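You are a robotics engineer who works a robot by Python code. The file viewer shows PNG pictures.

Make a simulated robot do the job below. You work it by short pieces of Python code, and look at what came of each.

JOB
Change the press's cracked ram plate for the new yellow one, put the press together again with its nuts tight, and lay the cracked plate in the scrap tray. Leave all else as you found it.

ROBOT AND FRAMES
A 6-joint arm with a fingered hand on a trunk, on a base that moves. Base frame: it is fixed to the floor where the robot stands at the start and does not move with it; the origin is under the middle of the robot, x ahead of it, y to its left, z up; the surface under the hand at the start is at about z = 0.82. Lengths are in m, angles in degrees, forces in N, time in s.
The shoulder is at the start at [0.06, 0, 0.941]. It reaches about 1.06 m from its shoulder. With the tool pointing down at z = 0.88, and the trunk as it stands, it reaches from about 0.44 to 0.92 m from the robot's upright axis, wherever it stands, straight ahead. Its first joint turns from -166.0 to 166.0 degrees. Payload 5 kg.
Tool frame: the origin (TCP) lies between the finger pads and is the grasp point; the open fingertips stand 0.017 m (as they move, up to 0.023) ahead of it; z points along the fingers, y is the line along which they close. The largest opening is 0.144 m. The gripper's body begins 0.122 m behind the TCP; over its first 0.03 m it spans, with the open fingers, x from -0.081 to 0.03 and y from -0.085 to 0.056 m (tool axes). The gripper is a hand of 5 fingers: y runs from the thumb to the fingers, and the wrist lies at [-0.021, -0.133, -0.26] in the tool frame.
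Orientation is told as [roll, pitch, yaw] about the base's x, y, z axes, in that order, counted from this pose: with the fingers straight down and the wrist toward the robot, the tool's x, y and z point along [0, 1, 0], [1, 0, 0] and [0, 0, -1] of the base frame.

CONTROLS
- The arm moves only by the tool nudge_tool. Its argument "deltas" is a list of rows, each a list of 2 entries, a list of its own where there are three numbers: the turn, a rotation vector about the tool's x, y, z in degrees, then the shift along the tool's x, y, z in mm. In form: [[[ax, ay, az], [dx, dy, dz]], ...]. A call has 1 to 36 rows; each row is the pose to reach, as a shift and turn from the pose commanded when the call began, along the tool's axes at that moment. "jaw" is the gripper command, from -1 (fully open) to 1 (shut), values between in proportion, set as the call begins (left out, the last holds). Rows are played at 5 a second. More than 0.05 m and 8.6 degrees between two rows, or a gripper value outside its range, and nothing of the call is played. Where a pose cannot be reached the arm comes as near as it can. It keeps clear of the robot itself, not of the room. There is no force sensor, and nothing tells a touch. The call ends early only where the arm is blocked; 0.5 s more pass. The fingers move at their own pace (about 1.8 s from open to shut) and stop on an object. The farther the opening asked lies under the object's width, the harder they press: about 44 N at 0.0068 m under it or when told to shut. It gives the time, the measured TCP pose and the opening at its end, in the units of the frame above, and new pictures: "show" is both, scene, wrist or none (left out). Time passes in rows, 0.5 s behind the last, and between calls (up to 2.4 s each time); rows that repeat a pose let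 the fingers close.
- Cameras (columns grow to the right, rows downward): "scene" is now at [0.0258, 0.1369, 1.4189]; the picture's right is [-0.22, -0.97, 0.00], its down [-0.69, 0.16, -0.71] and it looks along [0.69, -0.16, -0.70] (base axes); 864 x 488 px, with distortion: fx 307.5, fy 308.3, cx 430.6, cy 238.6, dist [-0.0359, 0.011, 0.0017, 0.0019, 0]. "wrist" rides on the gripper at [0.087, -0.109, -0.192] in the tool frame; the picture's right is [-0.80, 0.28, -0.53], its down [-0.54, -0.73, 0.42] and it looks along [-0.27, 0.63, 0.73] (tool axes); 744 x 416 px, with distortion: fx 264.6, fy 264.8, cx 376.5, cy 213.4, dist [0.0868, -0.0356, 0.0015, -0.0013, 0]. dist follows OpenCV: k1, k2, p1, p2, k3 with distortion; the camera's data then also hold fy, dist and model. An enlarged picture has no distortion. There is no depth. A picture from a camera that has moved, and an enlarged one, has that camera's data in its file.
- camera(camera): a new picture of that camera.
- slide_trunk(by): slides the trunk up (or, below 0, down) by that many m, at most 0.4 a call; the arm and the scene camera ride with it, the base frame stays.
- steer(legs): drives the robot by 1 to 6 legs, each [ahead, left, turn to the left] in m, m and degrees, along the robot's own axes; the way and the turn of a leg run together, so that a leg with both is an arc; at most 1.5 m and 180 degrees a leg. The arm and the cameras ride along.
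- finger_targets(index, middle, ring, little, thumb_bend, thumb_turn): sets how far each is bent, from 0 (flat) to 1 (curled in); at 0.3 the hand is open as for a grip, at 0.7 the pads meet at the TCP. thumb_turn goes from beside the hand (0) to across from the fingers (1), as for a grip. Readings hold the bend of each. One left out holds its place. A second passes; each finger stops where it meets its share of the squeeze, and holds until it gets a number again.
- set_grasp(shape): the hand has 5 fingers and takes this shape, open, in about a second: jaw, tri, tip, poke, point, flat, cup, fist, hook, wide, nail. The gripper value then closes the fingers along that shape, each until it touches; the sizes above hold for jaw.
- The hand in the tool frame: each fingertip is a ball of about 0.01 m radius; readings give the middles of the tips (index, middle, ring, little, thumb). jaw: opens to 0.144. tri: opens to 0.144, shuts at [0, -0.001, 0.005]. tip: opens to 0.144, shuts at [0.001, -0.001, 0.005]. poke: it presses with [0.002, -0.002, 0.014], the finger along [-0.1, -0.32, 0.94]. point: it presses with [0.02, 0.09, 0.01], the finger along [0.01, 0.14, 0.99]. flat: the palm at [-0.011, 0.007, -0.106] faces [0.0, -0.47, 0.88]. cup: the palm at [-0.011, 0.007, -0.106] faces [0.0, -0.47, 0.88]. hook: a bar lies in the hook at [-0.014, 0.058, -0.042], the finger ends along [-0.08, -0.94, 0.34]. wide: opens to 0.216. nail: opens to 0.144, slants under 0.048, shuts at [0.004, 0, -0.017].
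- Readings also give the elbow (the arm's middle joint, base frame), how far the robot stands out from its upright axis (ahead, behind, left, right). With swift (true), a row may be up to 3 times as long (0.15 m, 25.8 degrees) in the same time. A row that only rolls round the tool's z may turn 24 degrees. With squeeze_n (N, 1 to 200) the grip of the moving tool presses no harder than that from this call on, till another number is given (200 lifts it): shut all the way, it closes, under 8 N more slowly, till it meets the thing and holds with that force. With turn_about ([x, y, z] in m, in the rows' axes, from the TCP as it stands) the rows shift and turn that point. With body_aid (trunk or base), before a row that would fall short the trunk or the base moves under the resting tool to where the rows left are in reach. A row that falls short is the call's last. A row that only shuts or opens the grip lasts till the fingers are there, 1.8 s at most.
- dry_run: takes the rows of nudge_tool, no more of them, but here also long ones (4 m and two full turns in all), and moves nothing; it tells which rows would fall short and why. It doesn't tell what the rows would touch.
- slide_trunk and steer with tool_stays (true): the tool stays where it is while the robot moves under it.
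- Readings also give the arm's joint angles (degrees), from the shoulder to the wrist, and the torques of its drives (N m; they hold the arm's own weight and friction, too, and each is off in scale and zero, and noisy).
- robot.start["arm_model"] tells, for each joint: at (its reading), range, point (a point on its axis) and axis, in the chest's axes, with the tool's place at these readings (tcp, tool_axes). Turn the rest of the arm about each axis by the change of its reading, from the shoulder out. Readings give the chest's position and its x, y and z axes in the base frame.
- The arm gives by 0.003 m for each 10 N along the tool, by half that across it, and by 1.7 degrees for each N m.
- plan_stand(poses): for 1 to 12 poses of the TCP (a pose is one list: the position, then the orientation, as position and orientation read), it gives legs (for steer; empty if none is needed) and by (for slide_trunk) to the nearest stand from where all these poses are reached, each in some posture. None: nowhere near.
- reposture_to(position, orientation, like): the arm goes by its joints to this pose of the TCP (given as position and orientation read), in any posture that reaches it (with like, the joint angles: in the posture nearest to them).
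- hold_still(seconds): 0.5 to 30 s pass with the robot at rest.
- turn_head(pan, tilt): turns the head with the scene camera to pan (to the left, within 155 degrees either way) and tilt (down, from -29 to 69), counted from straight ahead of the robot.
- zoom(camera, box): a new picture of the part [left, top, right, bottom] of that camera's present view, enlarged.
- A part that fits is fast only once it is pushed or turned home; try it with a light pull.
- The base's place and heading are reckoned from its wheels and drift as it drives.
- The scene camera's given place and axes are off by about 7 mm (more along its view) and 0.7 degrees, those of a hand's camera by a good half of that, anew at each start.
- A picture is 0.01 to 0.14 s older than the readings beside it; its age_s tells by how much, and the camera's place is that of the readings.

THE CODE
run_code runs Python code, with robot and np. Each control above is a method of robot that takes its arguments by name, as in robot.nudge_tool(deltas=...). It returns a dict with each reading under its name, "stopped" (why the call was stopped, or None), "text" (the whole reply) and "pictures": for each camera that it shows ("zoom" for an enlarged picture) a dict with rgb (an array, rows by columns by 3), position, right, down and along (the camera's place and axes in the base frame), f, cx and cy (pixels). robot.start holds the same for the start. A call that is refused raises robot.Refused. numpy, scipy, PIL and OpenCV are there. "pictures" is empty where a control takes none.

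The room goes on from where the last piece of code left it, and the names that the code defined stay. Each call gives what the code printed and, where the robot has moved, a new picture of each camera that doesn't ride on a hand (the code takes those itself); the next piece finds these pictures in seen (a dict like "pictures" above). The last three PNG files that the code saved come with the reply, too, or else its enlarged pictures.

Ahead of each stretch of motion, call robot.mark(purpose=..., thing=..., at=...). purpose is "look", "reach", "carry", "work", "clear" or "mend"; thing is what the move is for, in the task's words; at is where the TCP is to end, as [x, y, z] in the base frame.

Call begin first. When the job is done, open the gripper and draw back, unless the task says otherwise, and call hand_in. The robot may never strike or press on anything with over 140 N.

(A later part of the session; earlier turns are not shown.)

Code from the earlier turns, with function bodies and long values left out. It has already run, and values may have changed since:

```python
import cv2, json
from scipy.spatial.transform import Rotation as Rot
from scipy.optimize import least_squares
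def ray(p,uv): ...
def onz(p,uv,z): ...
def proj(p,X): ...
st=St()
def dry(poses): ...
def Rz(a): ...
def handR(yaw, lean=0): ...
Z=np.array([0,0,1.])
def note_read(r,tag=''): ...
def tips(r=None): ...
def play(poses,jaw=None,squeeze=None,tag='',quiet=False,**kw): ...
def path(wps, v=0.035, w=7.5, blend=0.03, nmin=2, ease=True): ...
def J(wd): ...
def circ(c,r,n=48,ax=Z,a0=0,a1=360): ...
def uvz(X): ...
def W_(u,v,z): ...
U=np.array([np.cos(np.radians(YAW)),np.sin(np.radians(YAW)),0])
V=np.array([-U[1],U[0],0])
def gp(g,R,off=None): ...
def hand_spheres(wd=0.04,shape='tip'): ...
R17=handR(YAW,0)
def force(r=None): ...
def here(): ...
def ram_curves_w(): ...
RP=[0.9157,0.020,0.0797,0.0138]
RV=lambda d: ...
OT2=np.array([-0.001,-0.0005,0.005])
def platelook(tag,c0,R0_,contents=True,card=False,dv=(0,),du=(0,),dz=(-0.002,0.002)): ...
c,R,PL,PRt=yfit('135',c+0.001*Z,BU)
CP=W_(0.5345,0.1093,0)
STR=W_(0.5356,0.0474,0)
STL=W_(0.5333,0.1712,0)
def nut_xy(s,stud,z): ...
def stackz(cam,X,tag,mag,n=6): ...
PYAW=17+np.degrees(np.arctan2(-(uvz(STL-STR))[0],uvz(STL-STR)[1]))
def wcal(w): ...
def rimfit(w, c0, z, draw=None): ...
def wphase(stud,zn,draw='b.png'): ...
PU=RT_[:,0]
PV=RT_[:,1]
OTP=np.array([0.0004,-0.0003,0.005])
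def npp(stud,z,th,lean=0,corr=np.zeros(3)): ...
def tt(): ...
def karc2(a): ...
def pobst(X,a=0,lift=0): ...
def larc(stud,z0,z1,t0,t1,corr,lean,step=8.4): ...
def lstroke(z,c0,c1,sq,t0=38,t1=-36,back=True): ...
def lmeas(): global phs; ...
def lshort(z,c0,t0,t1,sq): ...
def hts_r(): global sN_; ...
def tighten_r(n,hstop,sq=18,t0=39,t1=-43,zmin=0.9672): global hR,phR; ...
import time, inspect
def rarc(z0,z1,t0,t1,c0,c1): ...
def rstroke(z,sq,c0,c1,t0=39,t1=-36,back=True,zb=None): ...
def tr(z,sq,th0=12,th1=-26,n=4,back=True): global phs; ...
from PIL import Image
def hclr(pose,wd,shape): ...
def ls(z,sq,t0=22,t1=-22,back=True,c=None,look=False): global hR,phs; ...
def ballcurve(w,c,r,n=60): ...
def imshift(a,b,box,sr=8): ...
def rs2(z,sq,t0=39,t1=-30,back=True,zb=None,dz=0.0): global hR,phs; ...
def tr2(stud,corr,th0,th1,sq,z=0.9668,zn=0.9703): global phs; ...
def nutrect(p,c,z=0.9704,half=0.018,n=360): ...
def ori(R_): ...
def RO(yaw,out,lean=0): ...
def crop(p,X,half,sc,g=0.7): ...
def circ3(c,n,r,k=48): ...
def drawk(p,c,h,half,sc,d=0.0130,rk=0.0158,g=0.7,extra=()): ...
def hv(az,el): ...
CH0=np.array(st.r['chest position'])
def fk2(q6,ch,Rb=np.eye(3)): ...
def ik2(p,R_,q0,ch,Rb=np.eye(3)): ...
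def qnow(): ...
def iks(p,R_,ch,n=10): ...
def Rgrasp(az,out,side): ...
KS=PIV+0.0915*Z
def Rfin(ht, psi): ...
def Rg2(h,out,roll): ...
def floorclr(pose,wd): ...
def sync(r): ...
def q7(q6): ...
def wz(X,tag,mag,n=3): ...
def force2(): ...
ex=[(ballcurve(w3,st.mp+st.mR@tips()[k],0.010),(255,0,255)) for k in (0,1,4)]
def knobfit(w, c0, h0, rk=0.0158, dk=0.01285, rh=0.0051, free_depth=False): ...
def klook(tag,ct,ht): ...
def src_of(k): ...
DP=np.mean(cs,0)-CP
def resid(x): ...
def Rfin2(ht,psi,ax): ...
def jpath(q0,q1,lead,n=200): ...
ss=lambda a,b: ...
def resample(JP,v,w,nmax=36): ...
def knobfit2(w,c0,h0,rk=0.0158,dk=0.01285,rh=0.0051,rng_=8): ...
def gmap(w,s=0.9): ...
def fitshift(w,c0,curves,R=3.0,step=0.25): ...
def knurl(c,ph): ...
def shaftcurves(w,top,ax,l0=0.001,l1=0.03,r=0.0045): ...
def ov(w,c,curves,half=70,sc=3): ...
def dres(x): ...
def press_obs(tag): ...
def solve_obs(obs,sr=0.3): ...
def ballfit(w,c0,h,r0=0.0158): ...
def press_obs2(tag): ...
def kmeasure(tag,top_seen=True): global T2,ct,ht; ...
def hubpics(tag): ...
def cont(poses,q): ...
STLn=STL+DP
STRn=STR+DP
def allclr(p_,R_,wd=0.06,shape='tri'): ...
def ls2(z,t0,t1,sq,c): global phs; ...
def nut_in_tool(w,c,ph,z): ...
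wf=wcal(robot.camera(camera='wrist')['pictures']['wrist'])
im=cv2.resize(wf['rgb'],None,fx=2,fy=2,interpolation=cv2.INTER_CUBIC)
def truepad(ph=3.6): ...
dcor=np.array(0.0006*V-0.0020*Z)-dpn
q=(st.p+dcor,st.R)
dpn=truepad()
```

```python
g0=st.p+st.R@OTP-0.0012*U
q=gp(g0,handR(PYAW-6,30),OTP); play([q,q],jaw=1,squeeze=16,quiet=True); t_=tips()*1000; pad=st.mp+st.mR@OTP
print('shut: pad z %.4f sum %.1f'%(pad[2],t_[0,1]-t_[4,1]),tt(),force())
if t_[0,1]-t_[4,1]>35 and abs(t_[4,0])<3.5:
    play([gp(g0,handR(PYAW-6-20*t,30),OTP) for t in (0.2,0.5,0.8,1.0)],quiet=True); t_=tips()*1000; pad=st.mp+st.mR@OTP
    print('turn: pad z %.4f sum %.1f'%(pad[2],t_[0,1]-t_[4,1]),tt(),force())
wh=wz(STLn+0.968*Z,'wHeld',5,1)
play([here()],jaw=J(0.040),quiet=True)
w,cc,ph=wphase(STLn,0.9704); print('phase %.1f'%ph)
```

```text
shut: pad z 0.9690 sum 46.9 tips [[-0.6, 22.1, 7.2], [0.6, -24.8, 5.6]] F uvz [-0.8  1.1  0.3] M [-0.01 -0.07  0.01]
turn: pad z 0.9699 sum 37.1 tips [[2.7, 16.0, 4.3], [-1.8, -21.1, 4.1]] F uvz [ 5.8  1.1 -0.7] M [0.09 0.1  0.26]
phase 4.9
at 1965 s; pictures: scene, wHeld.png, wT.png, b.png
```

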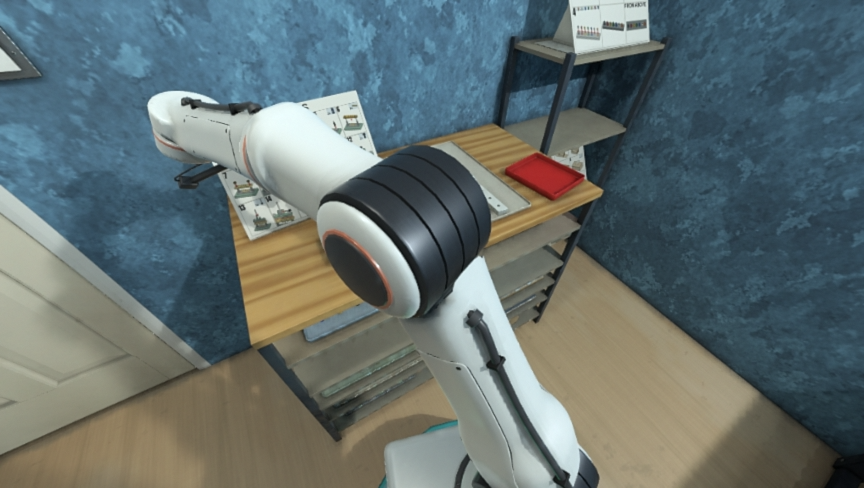

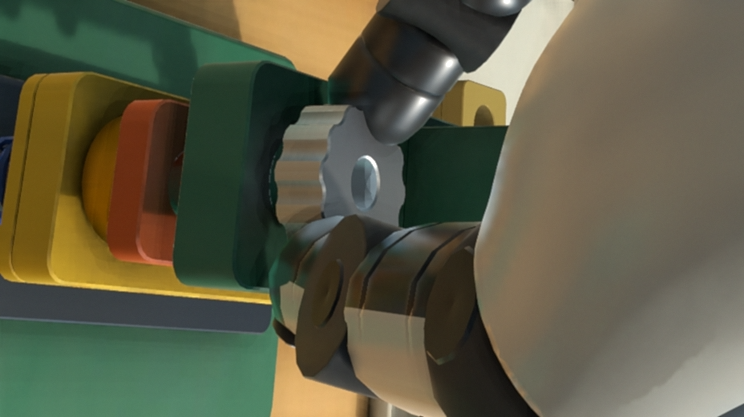

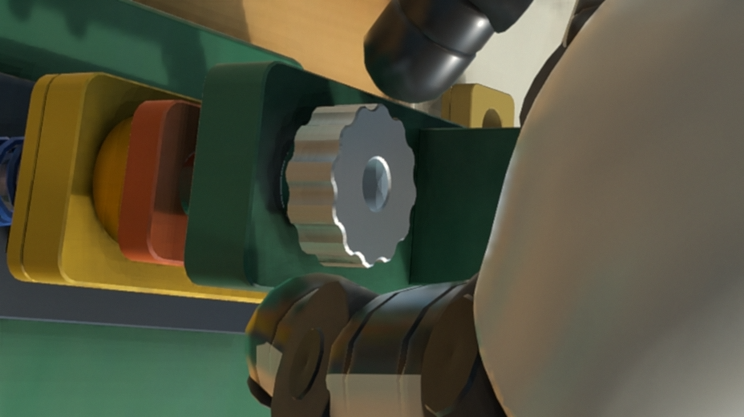

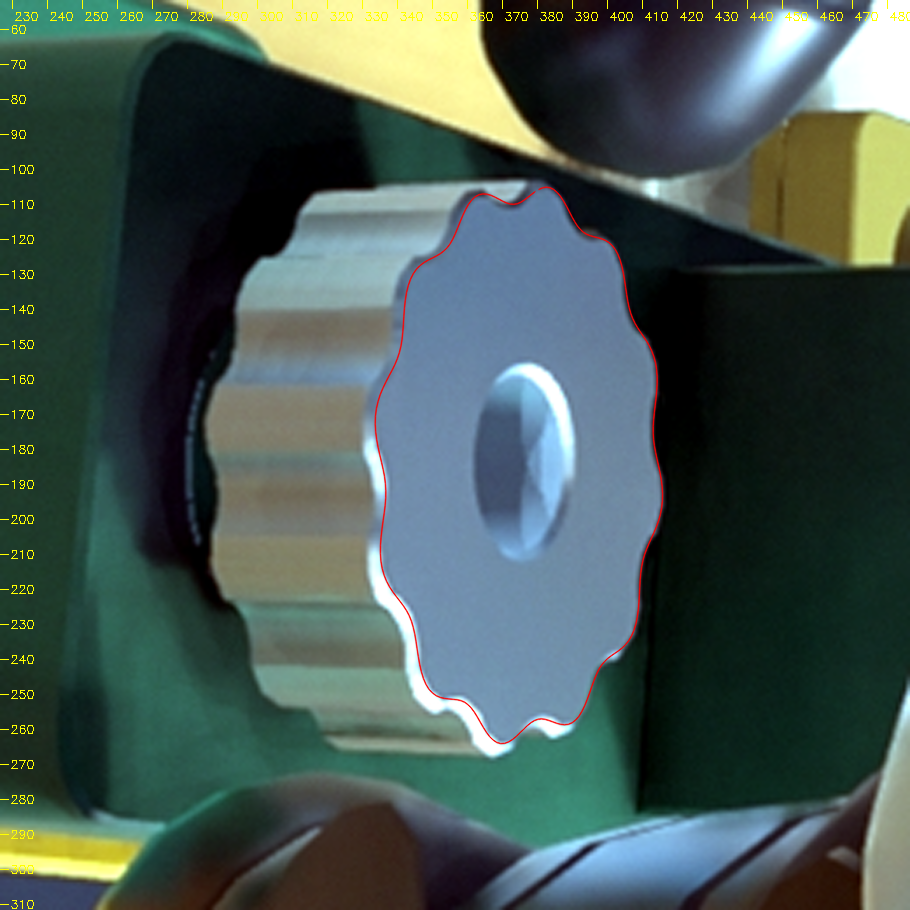

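```python
print(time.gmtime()[3:5]); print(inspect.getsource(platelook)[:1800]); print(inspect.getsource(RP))
PL=W_(0.518,-0.125,0.837)
for yw in (90,-90):
    R_=Rz(yw)@RV(-1.5)@R17; p_,_=gp(PL,R_,OT2); print(yw,[q.round(0).astype(int).tolist() for q in iks(p_,R_,CH0,6)],[(wd,allclr(p_+dz*Z,R_,wd=wd)) for wd,dz in ((0.05,0.03),(0.05,0.1),(0.05,0.2))])
st.scam=robot.camera(camera='scene')['pictures']['scene']
sS=stackz('scene',np.array([0.672,-0.372,0.83]),'sS',5,2)
```

```text
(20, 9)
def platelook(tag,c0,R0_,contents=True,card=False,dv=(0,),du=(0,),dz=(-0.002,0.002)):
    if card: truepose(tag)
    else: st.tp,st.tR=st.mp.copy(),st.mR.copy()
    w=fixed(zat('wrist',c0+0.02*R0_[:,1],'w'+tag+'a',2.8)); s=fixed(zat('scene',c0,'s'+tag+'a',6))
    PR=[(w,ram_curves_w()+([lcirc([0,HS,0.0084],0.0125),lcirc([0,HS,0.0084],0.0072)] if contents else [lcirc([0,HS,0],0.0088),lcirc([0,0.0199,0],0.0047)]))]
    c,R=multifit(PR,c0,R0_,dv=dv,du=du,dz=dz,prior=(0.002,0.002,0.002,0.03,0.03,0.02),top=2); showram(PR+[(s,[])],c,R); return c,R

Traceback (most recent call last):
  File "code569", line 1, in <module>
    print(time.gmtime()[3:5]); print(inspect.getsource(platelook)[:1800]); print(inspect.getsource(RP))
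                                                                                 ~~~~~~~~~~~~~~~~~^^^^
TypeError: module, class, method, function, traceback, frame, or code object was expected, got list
at 1965 s; pictures: none, as the robot has not moved
```

```python
PL=W_(0.518,-0.125,0.837)
for yw in (90,-90):
    R_=Rz(yw)@RV(-1.5)@R17; p_,_=gp(PL,R_,OT2); print(yw,[q.round(0).astype(int).tolist() for q in iks(p_,R_,CH0,6)],[(dz,allclr(p_+dz*Z,R_,wd=wd)) for wd,dz in ((0.05,0.03),(0.05,0.1),(0.05,0.2))])
    S,r=hand_spheres(0.05,'tri'); X=p_+S@R_.T; o_=pobst(X,0,0); o_['knob']=np.linalg.norm(X-KS,axis=1)-0.016; print({k:round(float((v-r).min())*1000) for k,v in o_.items()})
st.scam=robot.camera(camera='scene')['pictures']['scene']
sS=stackz('scene',np.array([0.672,-0.372,0.83]),'sS',5,2)
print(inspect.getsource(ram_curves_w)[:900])
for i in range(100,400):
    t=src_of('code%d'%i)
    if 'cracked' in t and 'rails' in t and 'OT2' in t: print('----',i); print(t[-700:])
```

```text
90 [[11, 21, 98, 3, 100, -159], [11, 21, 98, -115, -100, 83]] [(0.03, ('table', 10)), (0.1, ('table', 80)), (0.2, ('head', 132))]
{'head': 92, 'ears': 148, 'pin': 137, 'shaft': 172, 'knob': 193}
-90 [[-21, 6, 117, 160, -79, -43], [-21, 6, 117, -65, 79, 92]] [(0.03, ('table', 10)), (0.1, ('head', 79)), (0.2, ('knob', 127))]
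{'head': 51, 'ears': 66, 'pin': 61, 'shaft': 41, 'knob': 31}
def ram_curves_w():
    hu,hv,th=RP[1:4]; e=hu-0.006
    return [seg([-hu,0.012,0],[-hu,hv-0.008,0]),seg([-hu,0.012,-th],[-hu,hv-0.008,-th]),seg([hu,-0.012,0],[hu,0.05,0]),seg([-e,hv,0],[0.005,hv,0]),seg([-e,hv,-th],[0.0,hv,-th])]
at 1965 s; pictures: sS.png
```

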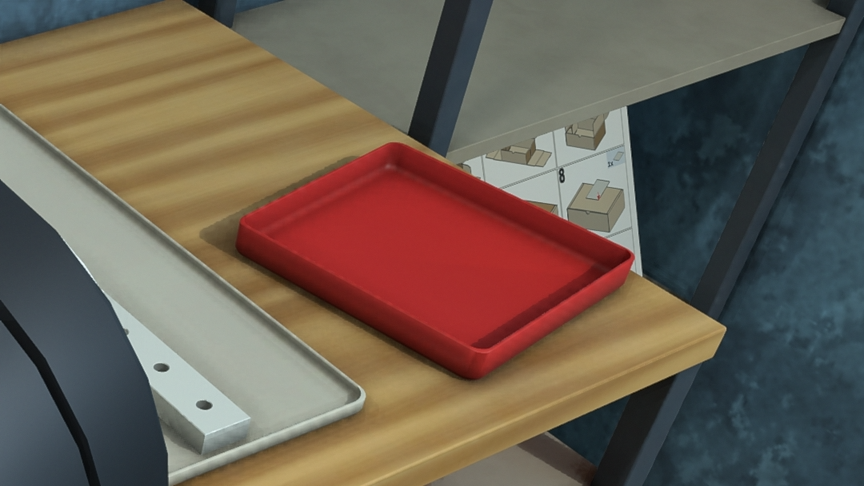

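```python
TC=[onz(sS,p,0.842) for p in ((236,218),(391,141),(639,254),(481,353))]; print([uvz(c).round(3) for c in TC])
RPL=Rz(-90)@RV(0)@R17
pe=(np.array([0.374,0.114,1.10]),RPL)
w1_=(st.p-0.045*st.R[:,2]+0.015*Z,st.R); w2_=(W_(0.43,0.19,1.07),handR(PYAW-40,20))
ps=path([w1_,w2_,pe],v=0.035,w=7.5,blend=0.03); print(len(ps),[allclr(*p,wd=0.04,shape='tip')[1] for p in ps]); txt=dry(ps); print(txt[:150])
if min(allclr(*p,wd=0.04,shape='tip')[1] for p in ps)>=5 and txt.startswith('every'):
    robot.mark(purpose='clear',thing='left nut',at=[float(x) for x in pe[0]])
    play(ps,quiet=True); print(st.r['joint angles'])
    note_read(robot.set_grasp(shape='tri'),'')
    robot.mark(purpose='reach',thing='cracked plate',at=[float(x) for x in PL+0.005*Z])
    print([allclr(pe[0]+t*np.array([0.158,-0.082,0]),RPL,wd=0.144) for t in (0,0.5,1)])
```

```text
[array([ 0.604, -0.435,  0.842]), array([ 0.631, -0.605,  0.842]), array([ 0.436, -0.642,  0.842]), array([ 0.409, -0.465,  0.842])]
14 [13, 18, 25, 28, 39, 49, 50, 55, 72, 95, 110, 117, 124, 128]
every row is in reach
fingertips at the last pose, as now bent (base frame): [[0.384, 0.087, 1.095], [0.361, 0.116, 1.167], [0.337, 0.114, 1.179], [0.
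[-20.6, -0.1, 0.0, 86.1, -76.2, 117.3, 51.2]
[('knob', 115), ('knob', 83), ('knob', 110)]
at 1969 s; pictures: scene
```

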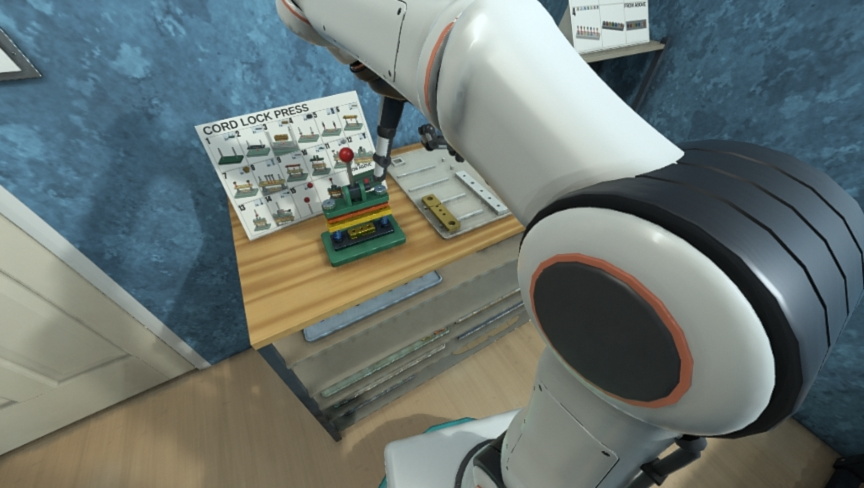

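```python
sQ=stackz('scene',CP+0.97*Z,'sQ2',4.2,3)
for g in (STLn,STRn):
    c=nut_xy(sQ,g,0.9704); c,ph=rimfit(sQ,c,0.9704); print((uvz(c-g)*1000).round(1),'phase %.1f'%ph)
TRC=np.mean(TC,0); tyaw=np.degrees(np.arctan2(*uvz(TC[0]+TC[1]-TC[2]-TC[3])[[1,0]])); print(uvz(TRC),tyaw)
for c_,yw in ((PL,0),(np.r_[TRC[:2],0.83],tyaw),(np.r_[TRC[:2],0.90],tyaw)):
    R_=Rz(yw)@RPL; print([a_.round(3) if np.ndim(a_)==0 else a_.round(0) for a_ in ik2(gp(c_,R_,OT2)[0],R_,np.array([0,10,110,-65,79,92.]),CH0)])
sync(robot.steer(legs=[[0.158,-0.082,0]]))
sQ=stackz('scene',CP+0.95*Z,'sQ3',4.0,2); sPl=stackz('scene',PL,'sPl',6.0,3)
```

```text
[-0.2 -0.1  0. ] phase 4.6
[0.2 0.2 0. ] phase 20.7
[ 0.5199 -0.5367  0.842 ] 9.760635327938365
[array([-20.,   5., 117., -63.,  78.,  91.]), np.float64(0.0)]
[array([ 26.,  26.,  91., -47.,  44.,  49.]), np.float64(0.0)]
[array([ 26.,  23.,  85., -45.,  53.,  40.]), np.float64(0.0)]
None [0.534 0.033 1.1  ] [-20.6, -0.2, 0.0, 86.1, -76.4, 117.4, 51.0] [0.0001, -0.0033, -0.0] [-0.348, 0.242]
at 1979 s; pictures: scene, sQ2.png, sQ3.png, sPl.png
```

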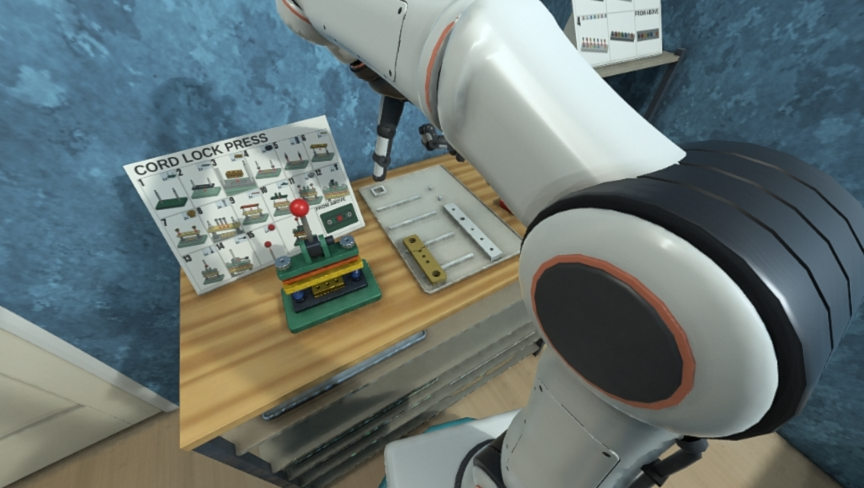

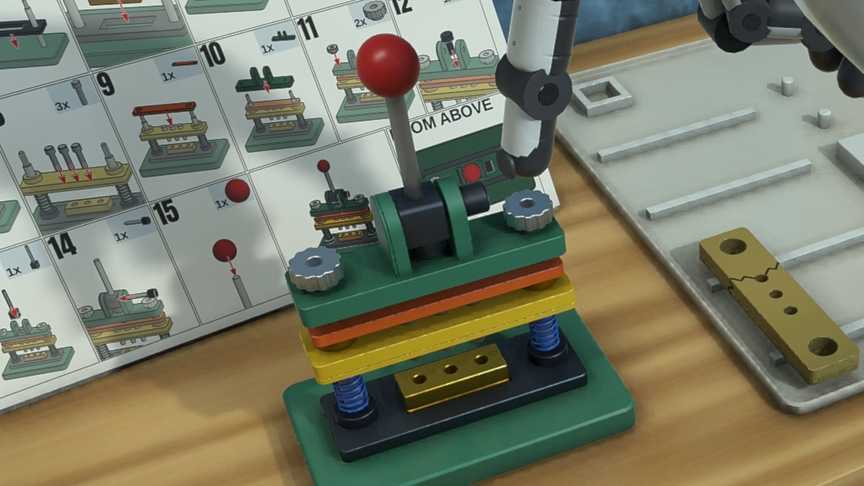

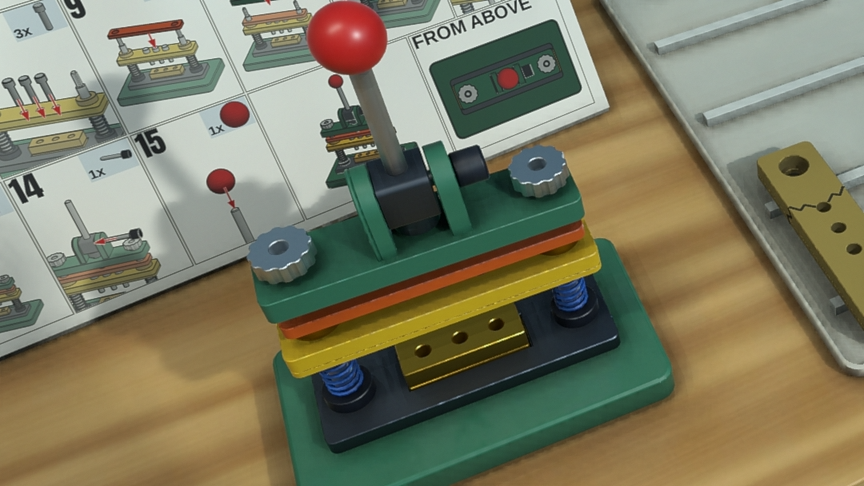

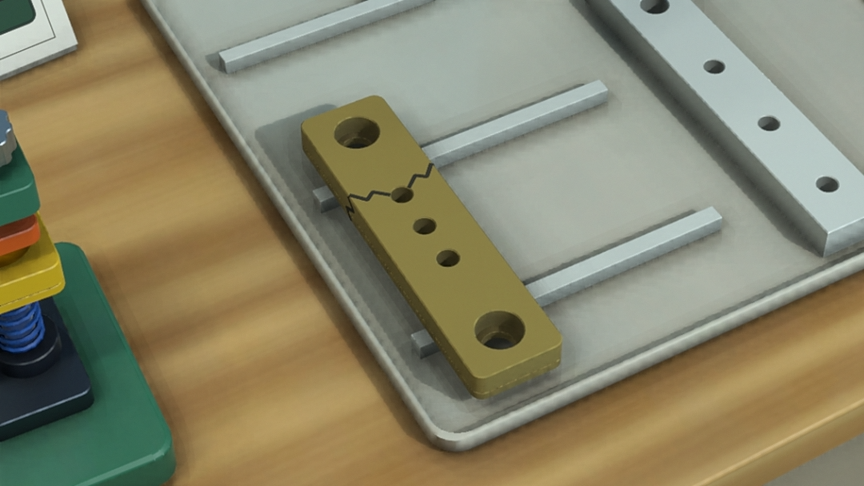

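```python
ha,hb,hc_=[onz(sPl,p,0.845) for p in ((357,132),(499,330),(425,226))]; PC=(ha+hb)/2; pyaw=np.degrees(np.arctan2(*uvz(ha-hb)[[1,0]]))
print(uvz(PC).round(4),uvz(hc_).round(4),pyaw,np.linalg.norm(ha-hb),'rim',uvz(onz(sPl,(345,305),0.831)).round(4),RP[:4])
for g in (STL,STR): c=nut_xy(sQ,g,0.9704); print((uvz(c-g)*1000).round(1))
RPL=Rz(pyaw-90)@R17
def pp3(c,z,R_=None): return gp(np.r_[c[:2],z],RPL if R_ is None else R_,OT2)
qa=pp3(PC,0.872); ps=path([pp3(PC-0.012*V,0.96),qa],v=0.04,blend=0.03); print([allclr(*p,wd=0.1)[1] for p in ps],dry(ps+[pp3(PC,0.838)])[:30])
play(ps,jaw=J(0.052),quiet=True); pad=st.mp+st.mR@OT2; print('pad',pad[2],(uvz(pad-PC)*1000)[:2].round(1),(tips()*1000).round(1)[[0,1,4]].tolist(),np.degrees(Rot.from_matrix(st.mR@st.R.T).as_rotvec()).round(1))
w=wz(PC,'w310',3,2); s_=stackz('scene',PC+0.01*Z,'s310',6,2)
Rz_=Rz(pyaw); outl=np.array([PC+Rz_@(a_*0.0775*U+b_*0.018*V) for a_,b_ in ((1,1),(1,-1),(-1,-1),(-1,1),(1,1))])
cv_=[outl]+[circ(PC+Rz_@(k*U),r_,30) for k,r_ in ((0.062,0.0088),(-0.062,0.0088),(0.02,0.0042),(0,0.0042),(-0.02,0.0042))]
Image.fromarray(np.hstack([ov(w,PC,cv_,half=200,sc=1.6),ov(s_,PC+0.01*Z,cv_+[ballcurve(s_,st.mp+st.mR@tips()[k],0.01) for k in (0,1,4)],half=200,sc=1.6)])).save('a.png')
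```

```text
[ 0.5153 -0.1255  0.845 ] [ 0.5151 -0.1258  0.845 ] -1.639991108056637 0.12408428288772647 rim [ 0.505  -0.0829  0.831 ] [0.9157, 0.02, 0.0797, 0.0138]
[ 0.1 -2.6  0. ]
[-0.  -2.4  0. ]
[128, 127, 107, 89, 75, 53, 28, 16] every row is in reach
fingerti
pad 0.8727991349512506 [-1.1 -1.2] [[11.7, 34.8, 5.8], [-12.8, 35.4, 5.9], [0.1, -37.7, 4.2]] [-0.1 -0.   0.4]
at 1983 s; pictures: scene, w310.png, s310.png, a.png
```

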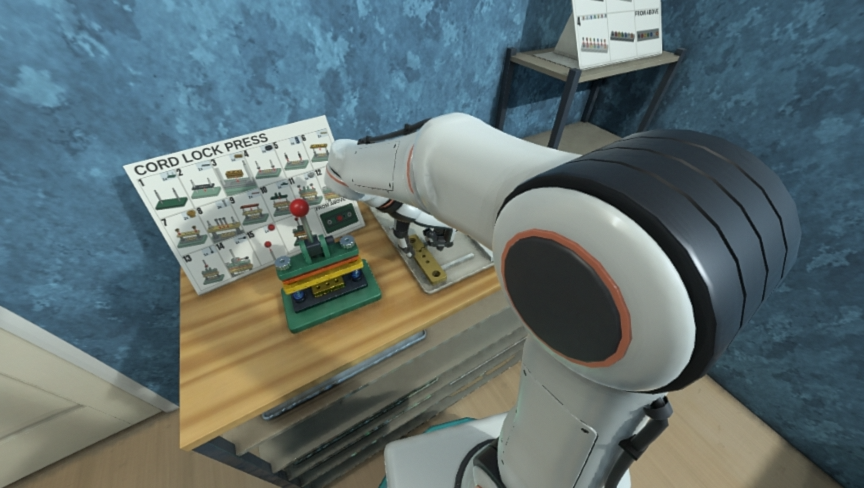

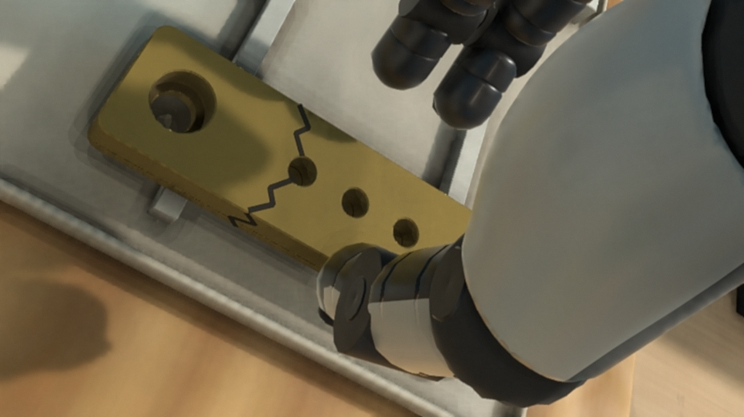

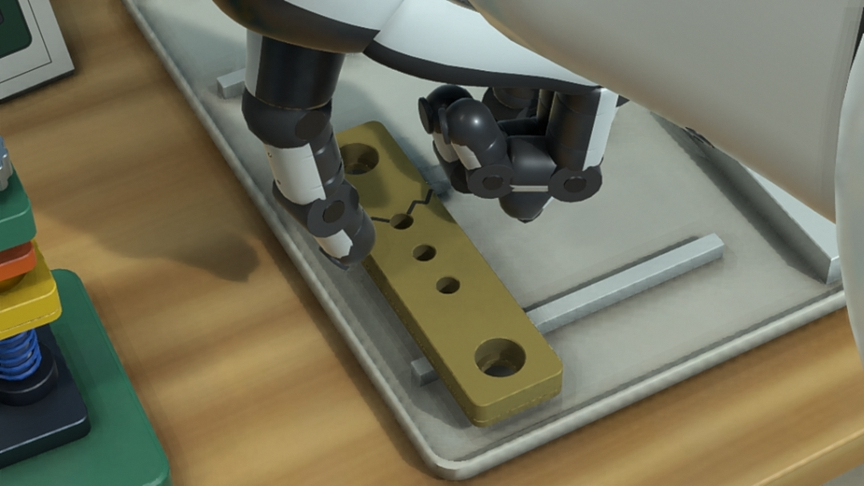

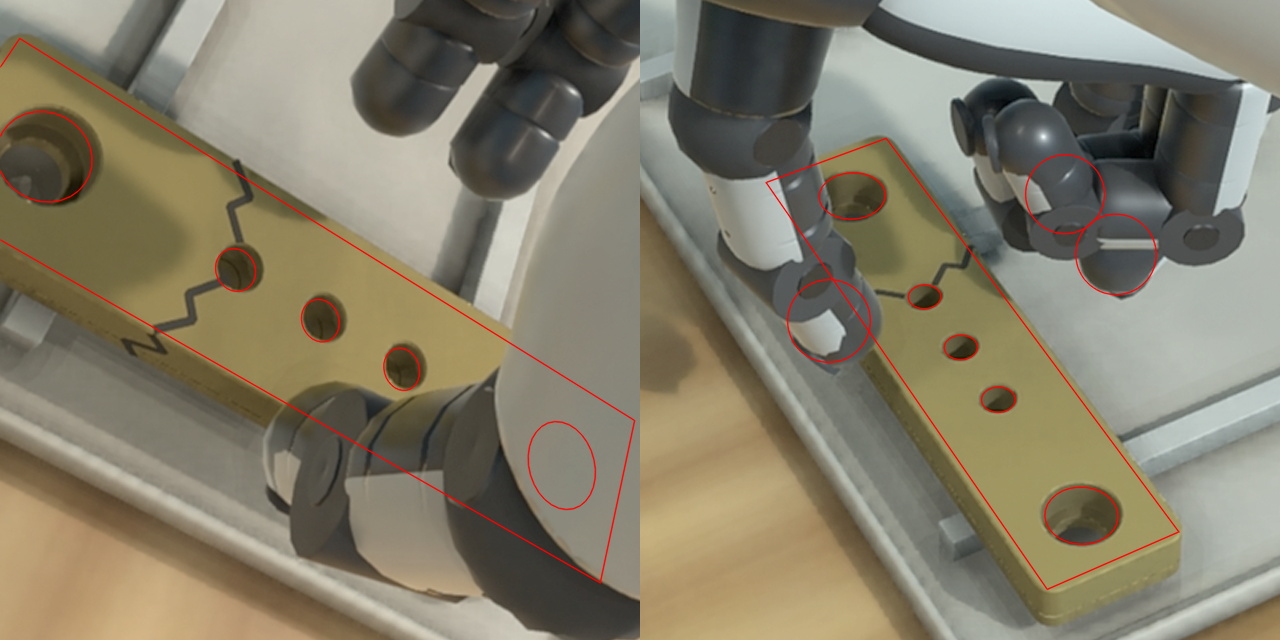

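```python
PG=PC+0.0008*U+0.0004*V
q=pp3(PG,0.8372)
play(path([q],v=0.012)+[q],jaw=J(0.048),quiet=True); pad=st.mp+st.mR@OT2; print('pad',pad[2],(uvz(pad-PC)*1000)[:2].round(1),force())
play([q,q,q],jaw=J(0.015),squeeze=15,quiet=True); pad=st.mp+st.mR@OT2; print('shut pad',pad[2],(uvz(pad-PC)*1000)[:2].round(1),(tips()*1000).round(1)[[0,1,4]].tolist(),st.r['width'],force()); zg=pad[2]
t_=tips()*1000
if min(t_[0,1],t_[1,1])-t_[4,1]>48:
    robot.mark(purpose='carry',thing='cracked plate',at=[float(x) for x in pp3(TRC,0.832)[0]])
    play([pp3(PG,0.8372+d_) for d_ in (0.003,0.009,0.018,0.028,0.035)],quiet=True); pad=st.mp+st.mR@OT2; print('lift pad',pad[2],(tips()*1000).round(1)[[0,1,4]].tolist(),force())
PC1=PC+(pad[2]-zg)*Z; cv1=[X+(pad[2]-zg)*Z for X in cv_[1:]]
w=wz(PC1,'w311',3,2); s_=stackz('scene',PC1,'s311',6,2)
Image.fromarray(np.hstack([ov(w,PC1,cv1,half=200,sc=1.6),ov(s_,PC1,cv1,half=200,sc=1.6)])).save('a.png')
```

```text
pad 0.8372991425693309 [ 2.1 -2.3] F uvz [-1.  -2.3  4.5] M [-0.17  0.07 -0.12]
shut pad 0.8371017529437994 [ 3.  -0.2] [[11.5, 26.0, 4.9], [-12.7, 26.1, 4.4], [0.1, -29.7, 3.1]] 0.0367 F uvz [0.5 0.9 1.2] M [-0.03  0.04 -0.04]
lift pad 0.8729017529437995 [[11.5, 26.0, 4.9], [-12.7, 26.1, 4.4], [0.1, -30.1, 4.7]] F uvz [-0.6  0.2 -4.1] M [-0.17  0.1  -0.09]
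at 1988 s; pictures: scene, w311.png, s311.png, a.png
```

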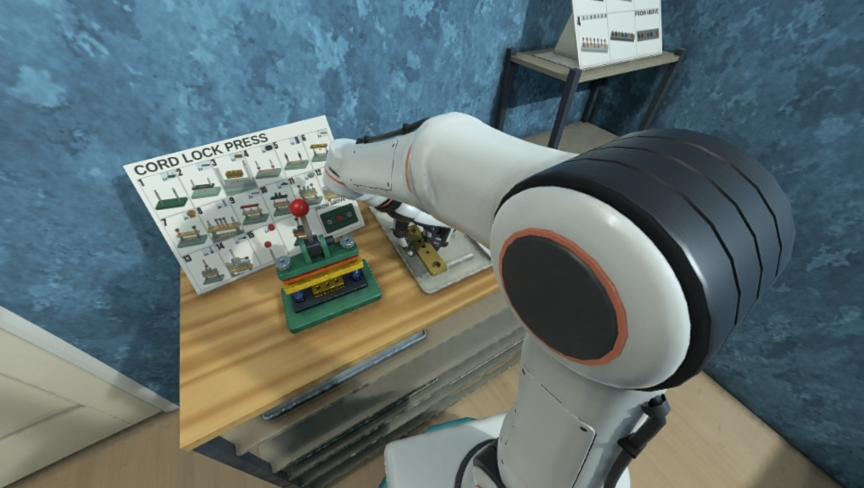

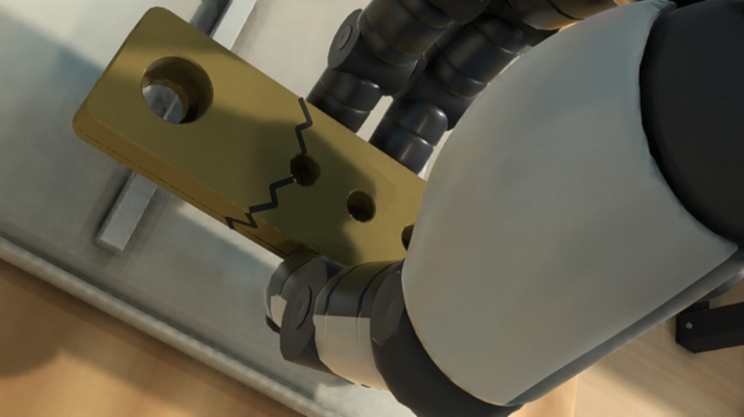

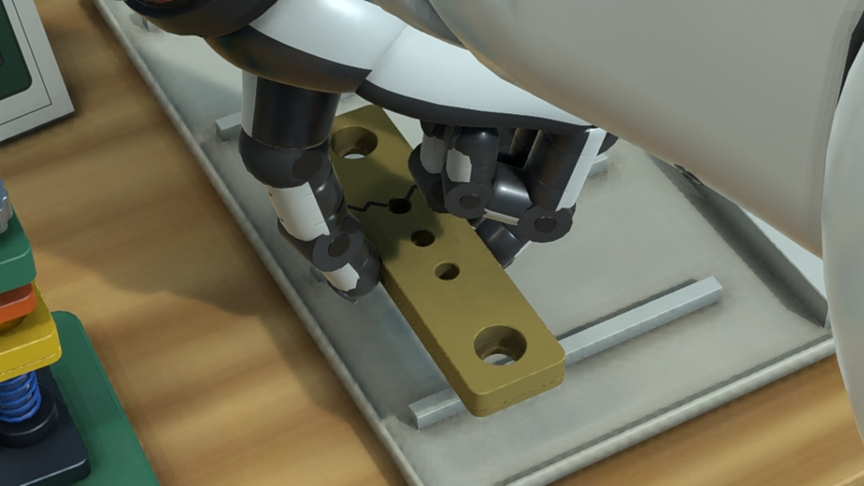

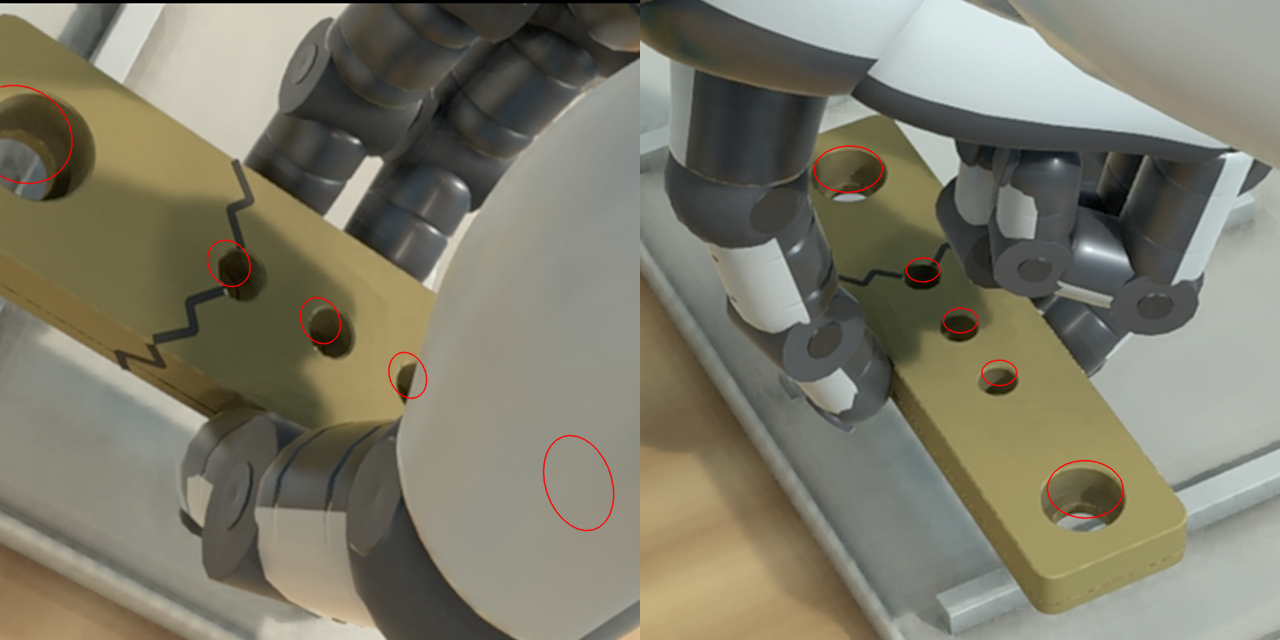

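```python
TG=TRC-0.0025*V; RT2=Rz(tyaw-90)@R17
ps=path([pp3(PG-0.03*V,0.897),pp3(TG+0.03*V,0.897,RT2),pp3(TG,0.868,RT2)],v=0.024,w=5,blend=0.02); txt=dry(ps+[pp3(TG,0.837,RT2)]); print(len(ps),txt[:40])
if txt.startswith('every'):
    robot.mark(purpose='carry',thing='cracked plate',at=[float(x) for x in pp3(TG,0.837,RT2)[0]])
    play(ps,quiet=True); pad=st.mp+st.mR@OT2; print('pad',pad[2],(uvz(pad-TG)*1000)[:2].round(1),(tips()*1000).round(1)[[0,1,4]].tolist(),force())
    wf=wcal(robot.camera(camera='wrist')['pictures']['wrist']); im=cv2.resize(wf['rgb'],None,fx=1.6,fy=1.6,interpolation=cv2.INTER_CUBIC)
    X=np.vstack([np.linspace(TC[i],TC[(i+1)%4],10) for i in range(4)])-0.0025*V
    cv2.polylines(im,[np.round((proj(wf,X)*1.6+0.3)*8).astype(np.int32)],True,(0,255,0),1,cv2.LINE_AA,3); Image.fromarray(im).save('a.png')
    s_=stackz('scene',np.r_[TG[:2],0.85],'s312',4,1)
```

```text
21 every row is in reach
fingertips at the 
pad 0.867802656059014 [1.8 0.8] [[11.5, 26.0, 4.9], [-13.2, 27.0, 5.9], [-0.1, -29.8, 3.5]] F uvz [-0.3  0.5 -2.7] M [0.27 0.03 0.05]
at 1993 s; pictures: scene, a.png, s312.png
```

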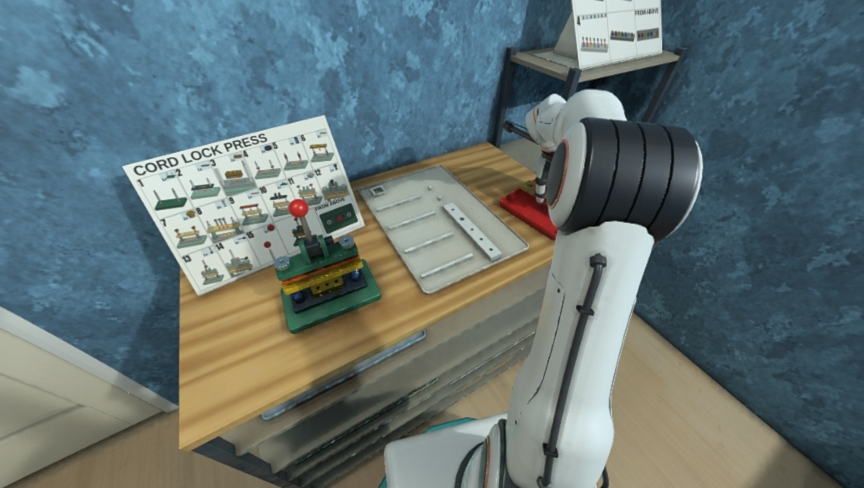

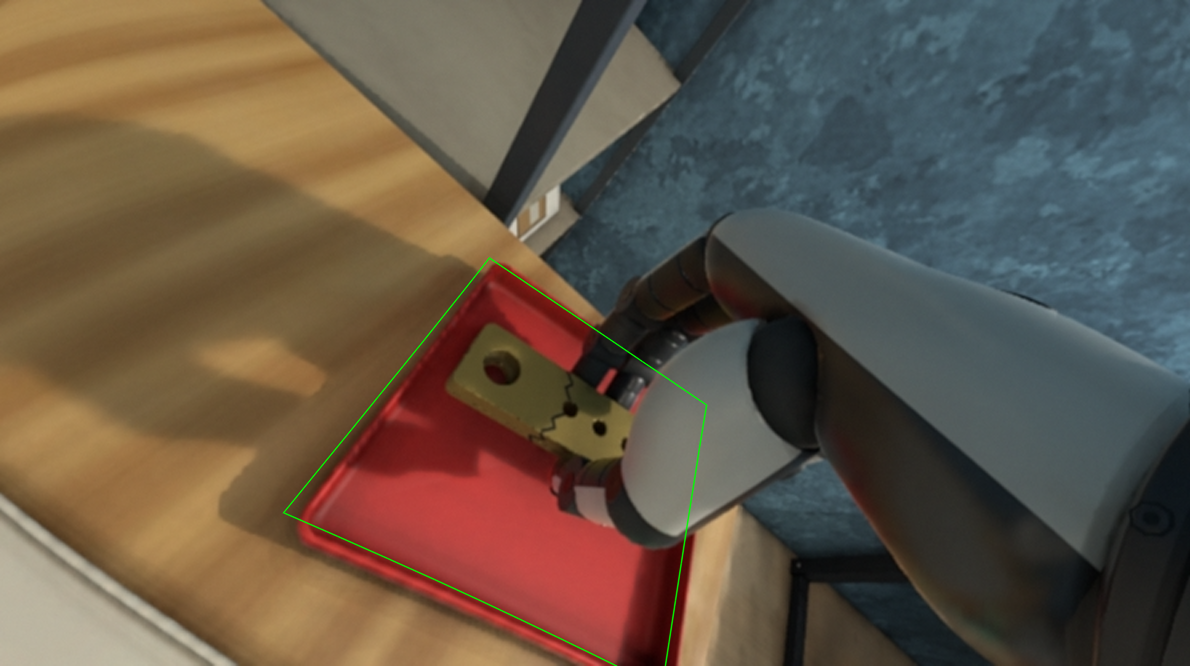

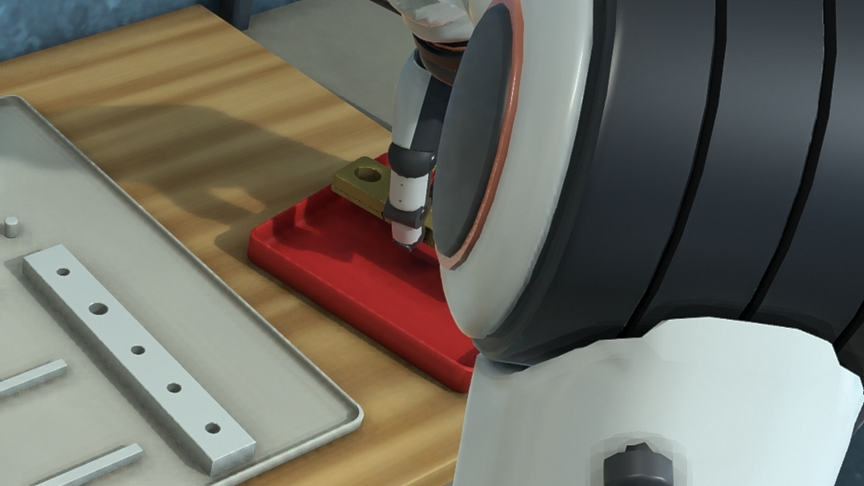

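```python
def tri2(obs):
    A=np.zeros((3,3)); b=np.zeros(3)
    for p,uv in obs:
        o,d=ray(p,uv); d=d/np.linalg.norm(d); M=np.eye(3)-np.outer(d,d); A+=M; b+=M@o
    return np.linalg.solve(A,b)
wz1=wz(TC[0],'w313',3,1); wz2=wz(TC[1],'w314',3,1)
FL=tri2([(wf,np.array([299,522])/1.6),(s_,(248,232))]); FR_=tri2([(wf,np.array([493,262])/1.6),(s_,(388,152))])
print(uvz(FL).round(4),uvz(FR_).round(4),'NL',uvz(onz(s_,(467,367),FL[2])).round(4))
for zz in (FL[2],): print([uvz(onz(sS,p,zz)).round(4) for p in ((236,218),(391,141),(639,254),(481,353))])
hf=onz(wf,np.array([502,367])/1.6,pad[2]+0.0075); print('far hole',uvz(hf).round(4),'pad',uvz(pad).round(4))
```

```text
[ 0.5987 -0.4359  0.8436] [ 0.6267 -0.604   0.8439] NL [ 0.4115 -0.4656  0.8436]
[array([ 0.6024, -0.4329,  0.8436]), array([ 0.6288, -0.6023,  0.8436]), array([ 0.4345, -0.6389,  0.8436]), array([ 0.4072, -0.4633,  0.8436])]
far hole [ 0.5784 -0.5295  0.8753] pad [ 0.5218 -0.5384  0.8678]
at 1993 s; pictures: w313.png, w314.png
```

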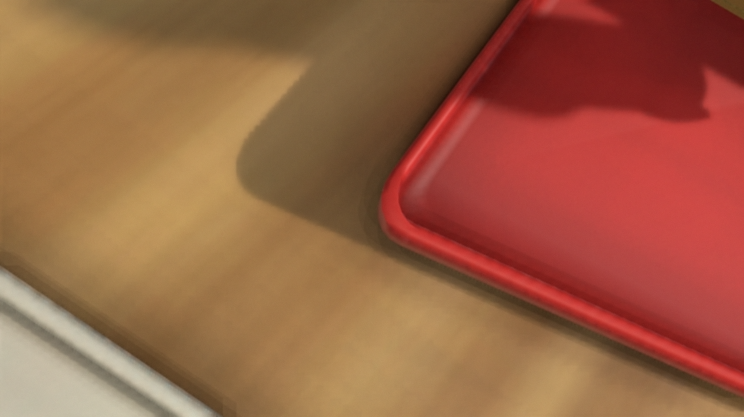

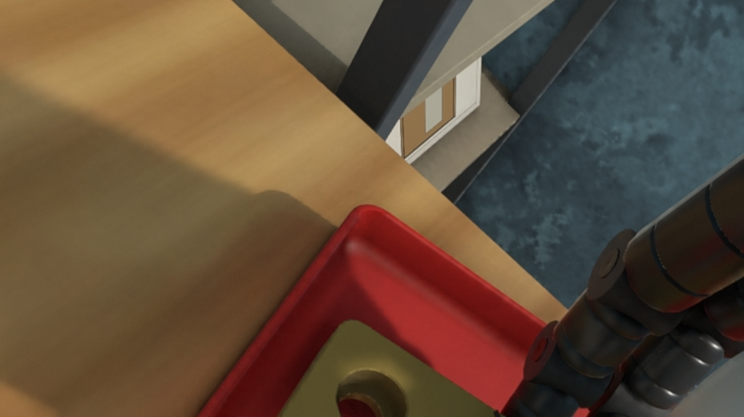

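```python
q=pp3(TG+0.002*V,0.8375,RT2)
play(path([q],v=0.011)+[q],quiet=True); pad=st.mp+st.mR@OT2; print('pad',pad[2],(uvz(pad-TG)*1000)[:2].round(1),(tips()*1000).round(1)[[0,1,4]].tolist(),force())
w=wz(pad,'w315',2.2,1)
```

```text
pad 0.8368008878923802 [1.5 2.2] [[11.5, 26.0, 4.9], [-13.2, 27.0, 5.9], [-0.1, -29.8, 3.5]] F uvz [-0.8  0.7 -3.5] M [ 0.17 -0.2   0.15]
at 1994 s; pictures: scene, w315.png
```

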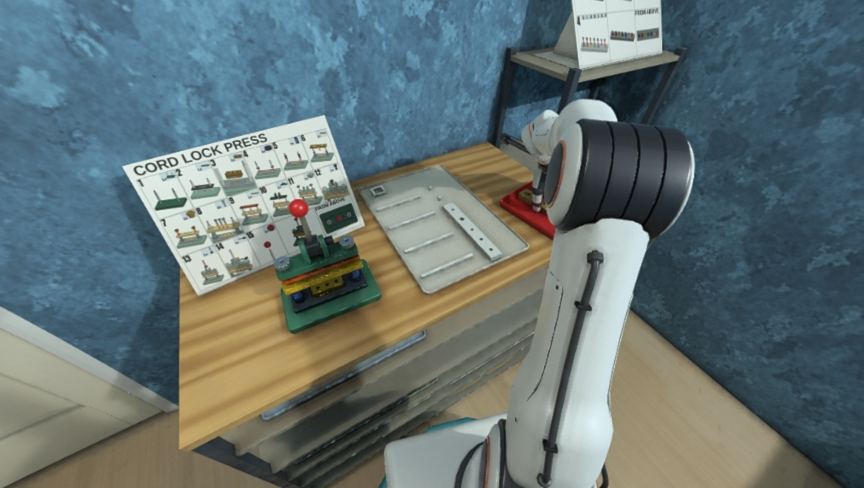

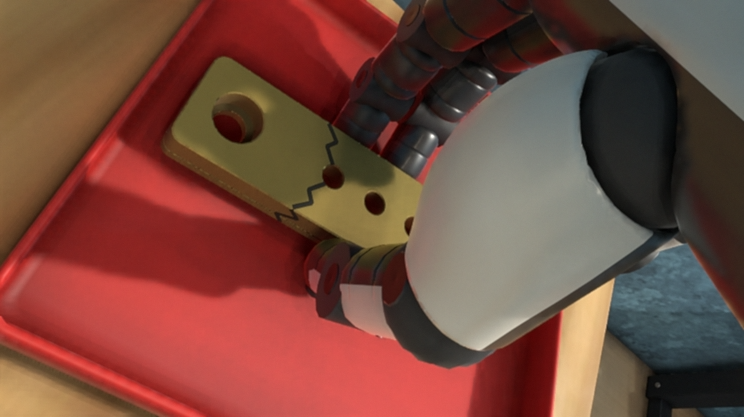

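```python
q=pp3(TG+0.002*V,0.8350,RT2)
play([q,q],quiet=True); pad=st.mp+st.mR@OT2; print('pad',pad[2],force())
play([q,q],jaw=J(0.015),squeeze=1.5,quiet=True); print((tips()*1000).round(1)[[0,1,4]].tolist(),force())
w=wz(pad,'w316',2.2,1)
play([q,q],jaw=J(0.056),squeeze=15,quiet=True); print((tips()*1000).round(1)[[0,1,4]].tolist(),force())
w=wz(pad,'w317',2.2,1)
```

```text
pad 0.8354000380691234 F uvz [-0.1  0.9  0.1] M [ 0.1  -0.01 -0.03]
[[12.2, 27.3, 5.9], [-11.5, 26.1, 6.1], [0.0, -31.1, 4.1]] F uvz [-0.  -0.9  2.4] M [ 0.01 -0.22  0.09]
[[11.1, 35.4, 5.1], [-12.0, 36.3, 4.5], [0.0, -28.8, 1.7]] F uvz [-0.2  0.5  1.5] M [ 0.35 -0.1   0.08]
at 1997 s; pictures: scene, w316.png, w317.png
```

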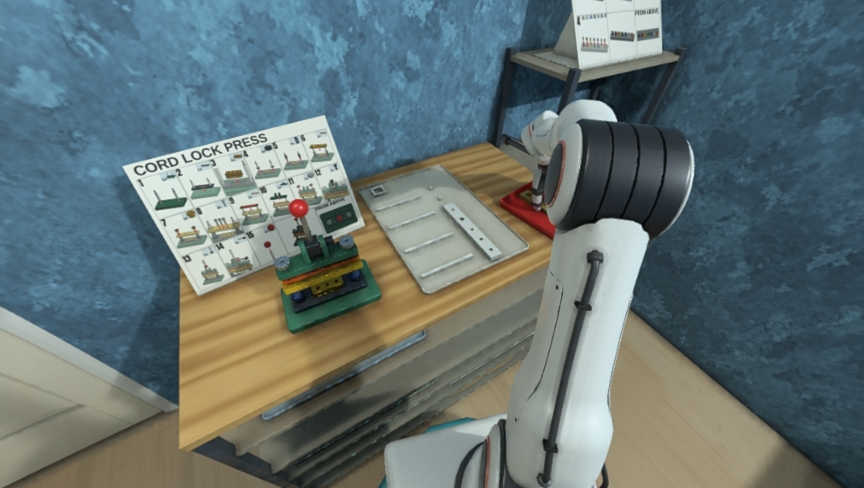

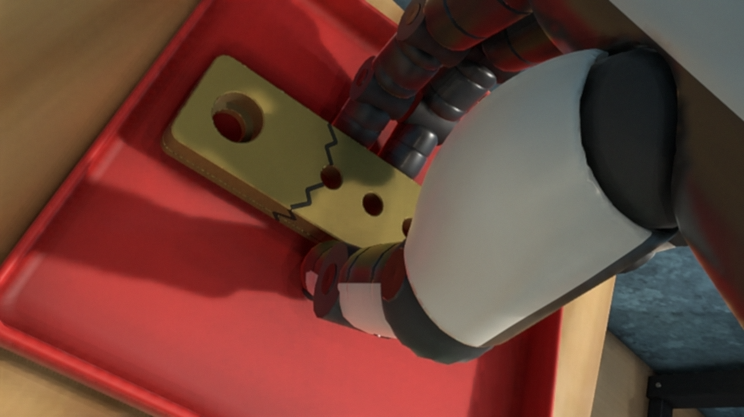

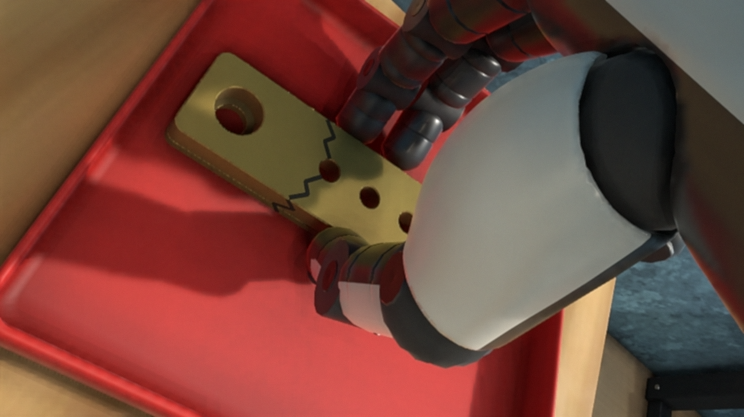

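```python
pe=(W_(0.36,-0.40,1.08),RT2)
robot.mark(purpose='clear',thing='cracked plate',at=[float(x) for x in pe[0]])
play([(st.p+d_*Z,st.R) for d_ in (0.002,0.005,0.012,0.025,0.045)],quiet=True); print((tips()*1000).round(1)[[0,1,4]].tolist(),force())
w=wz(np.r_[TG[:2],0.83],'w318',2.0,1)
ps=path([(st.p+0.06*Z,st.R),pe],v=0.04,blend=0.03); txt=dry(ps); print(txt[:30])
play(ps,jaw=-1,quiet=True); print(st.r['joint angles'])
wE_=wz(np.r_[TG[:2],0.83],'w319',2.2,2)
sE=stackz('scene',CP+0.96*Z,'sE',3.6,4)
```

```text
[[12.3, 38.3, 6.0], [-12.1, 37.9, 5.3], [-0.4, -39.9, 4.4]] F uvz [-0.7  0.9  0.4] M [ 0.1  -0.07  0.05]
every row is in reach
fingerti
[26.2, -13.9, 0.0, 102.5, -44.6, 73.4, 22.0]
at 2006 s; pictures: scene, w318.png, w319.png, sE.png
```

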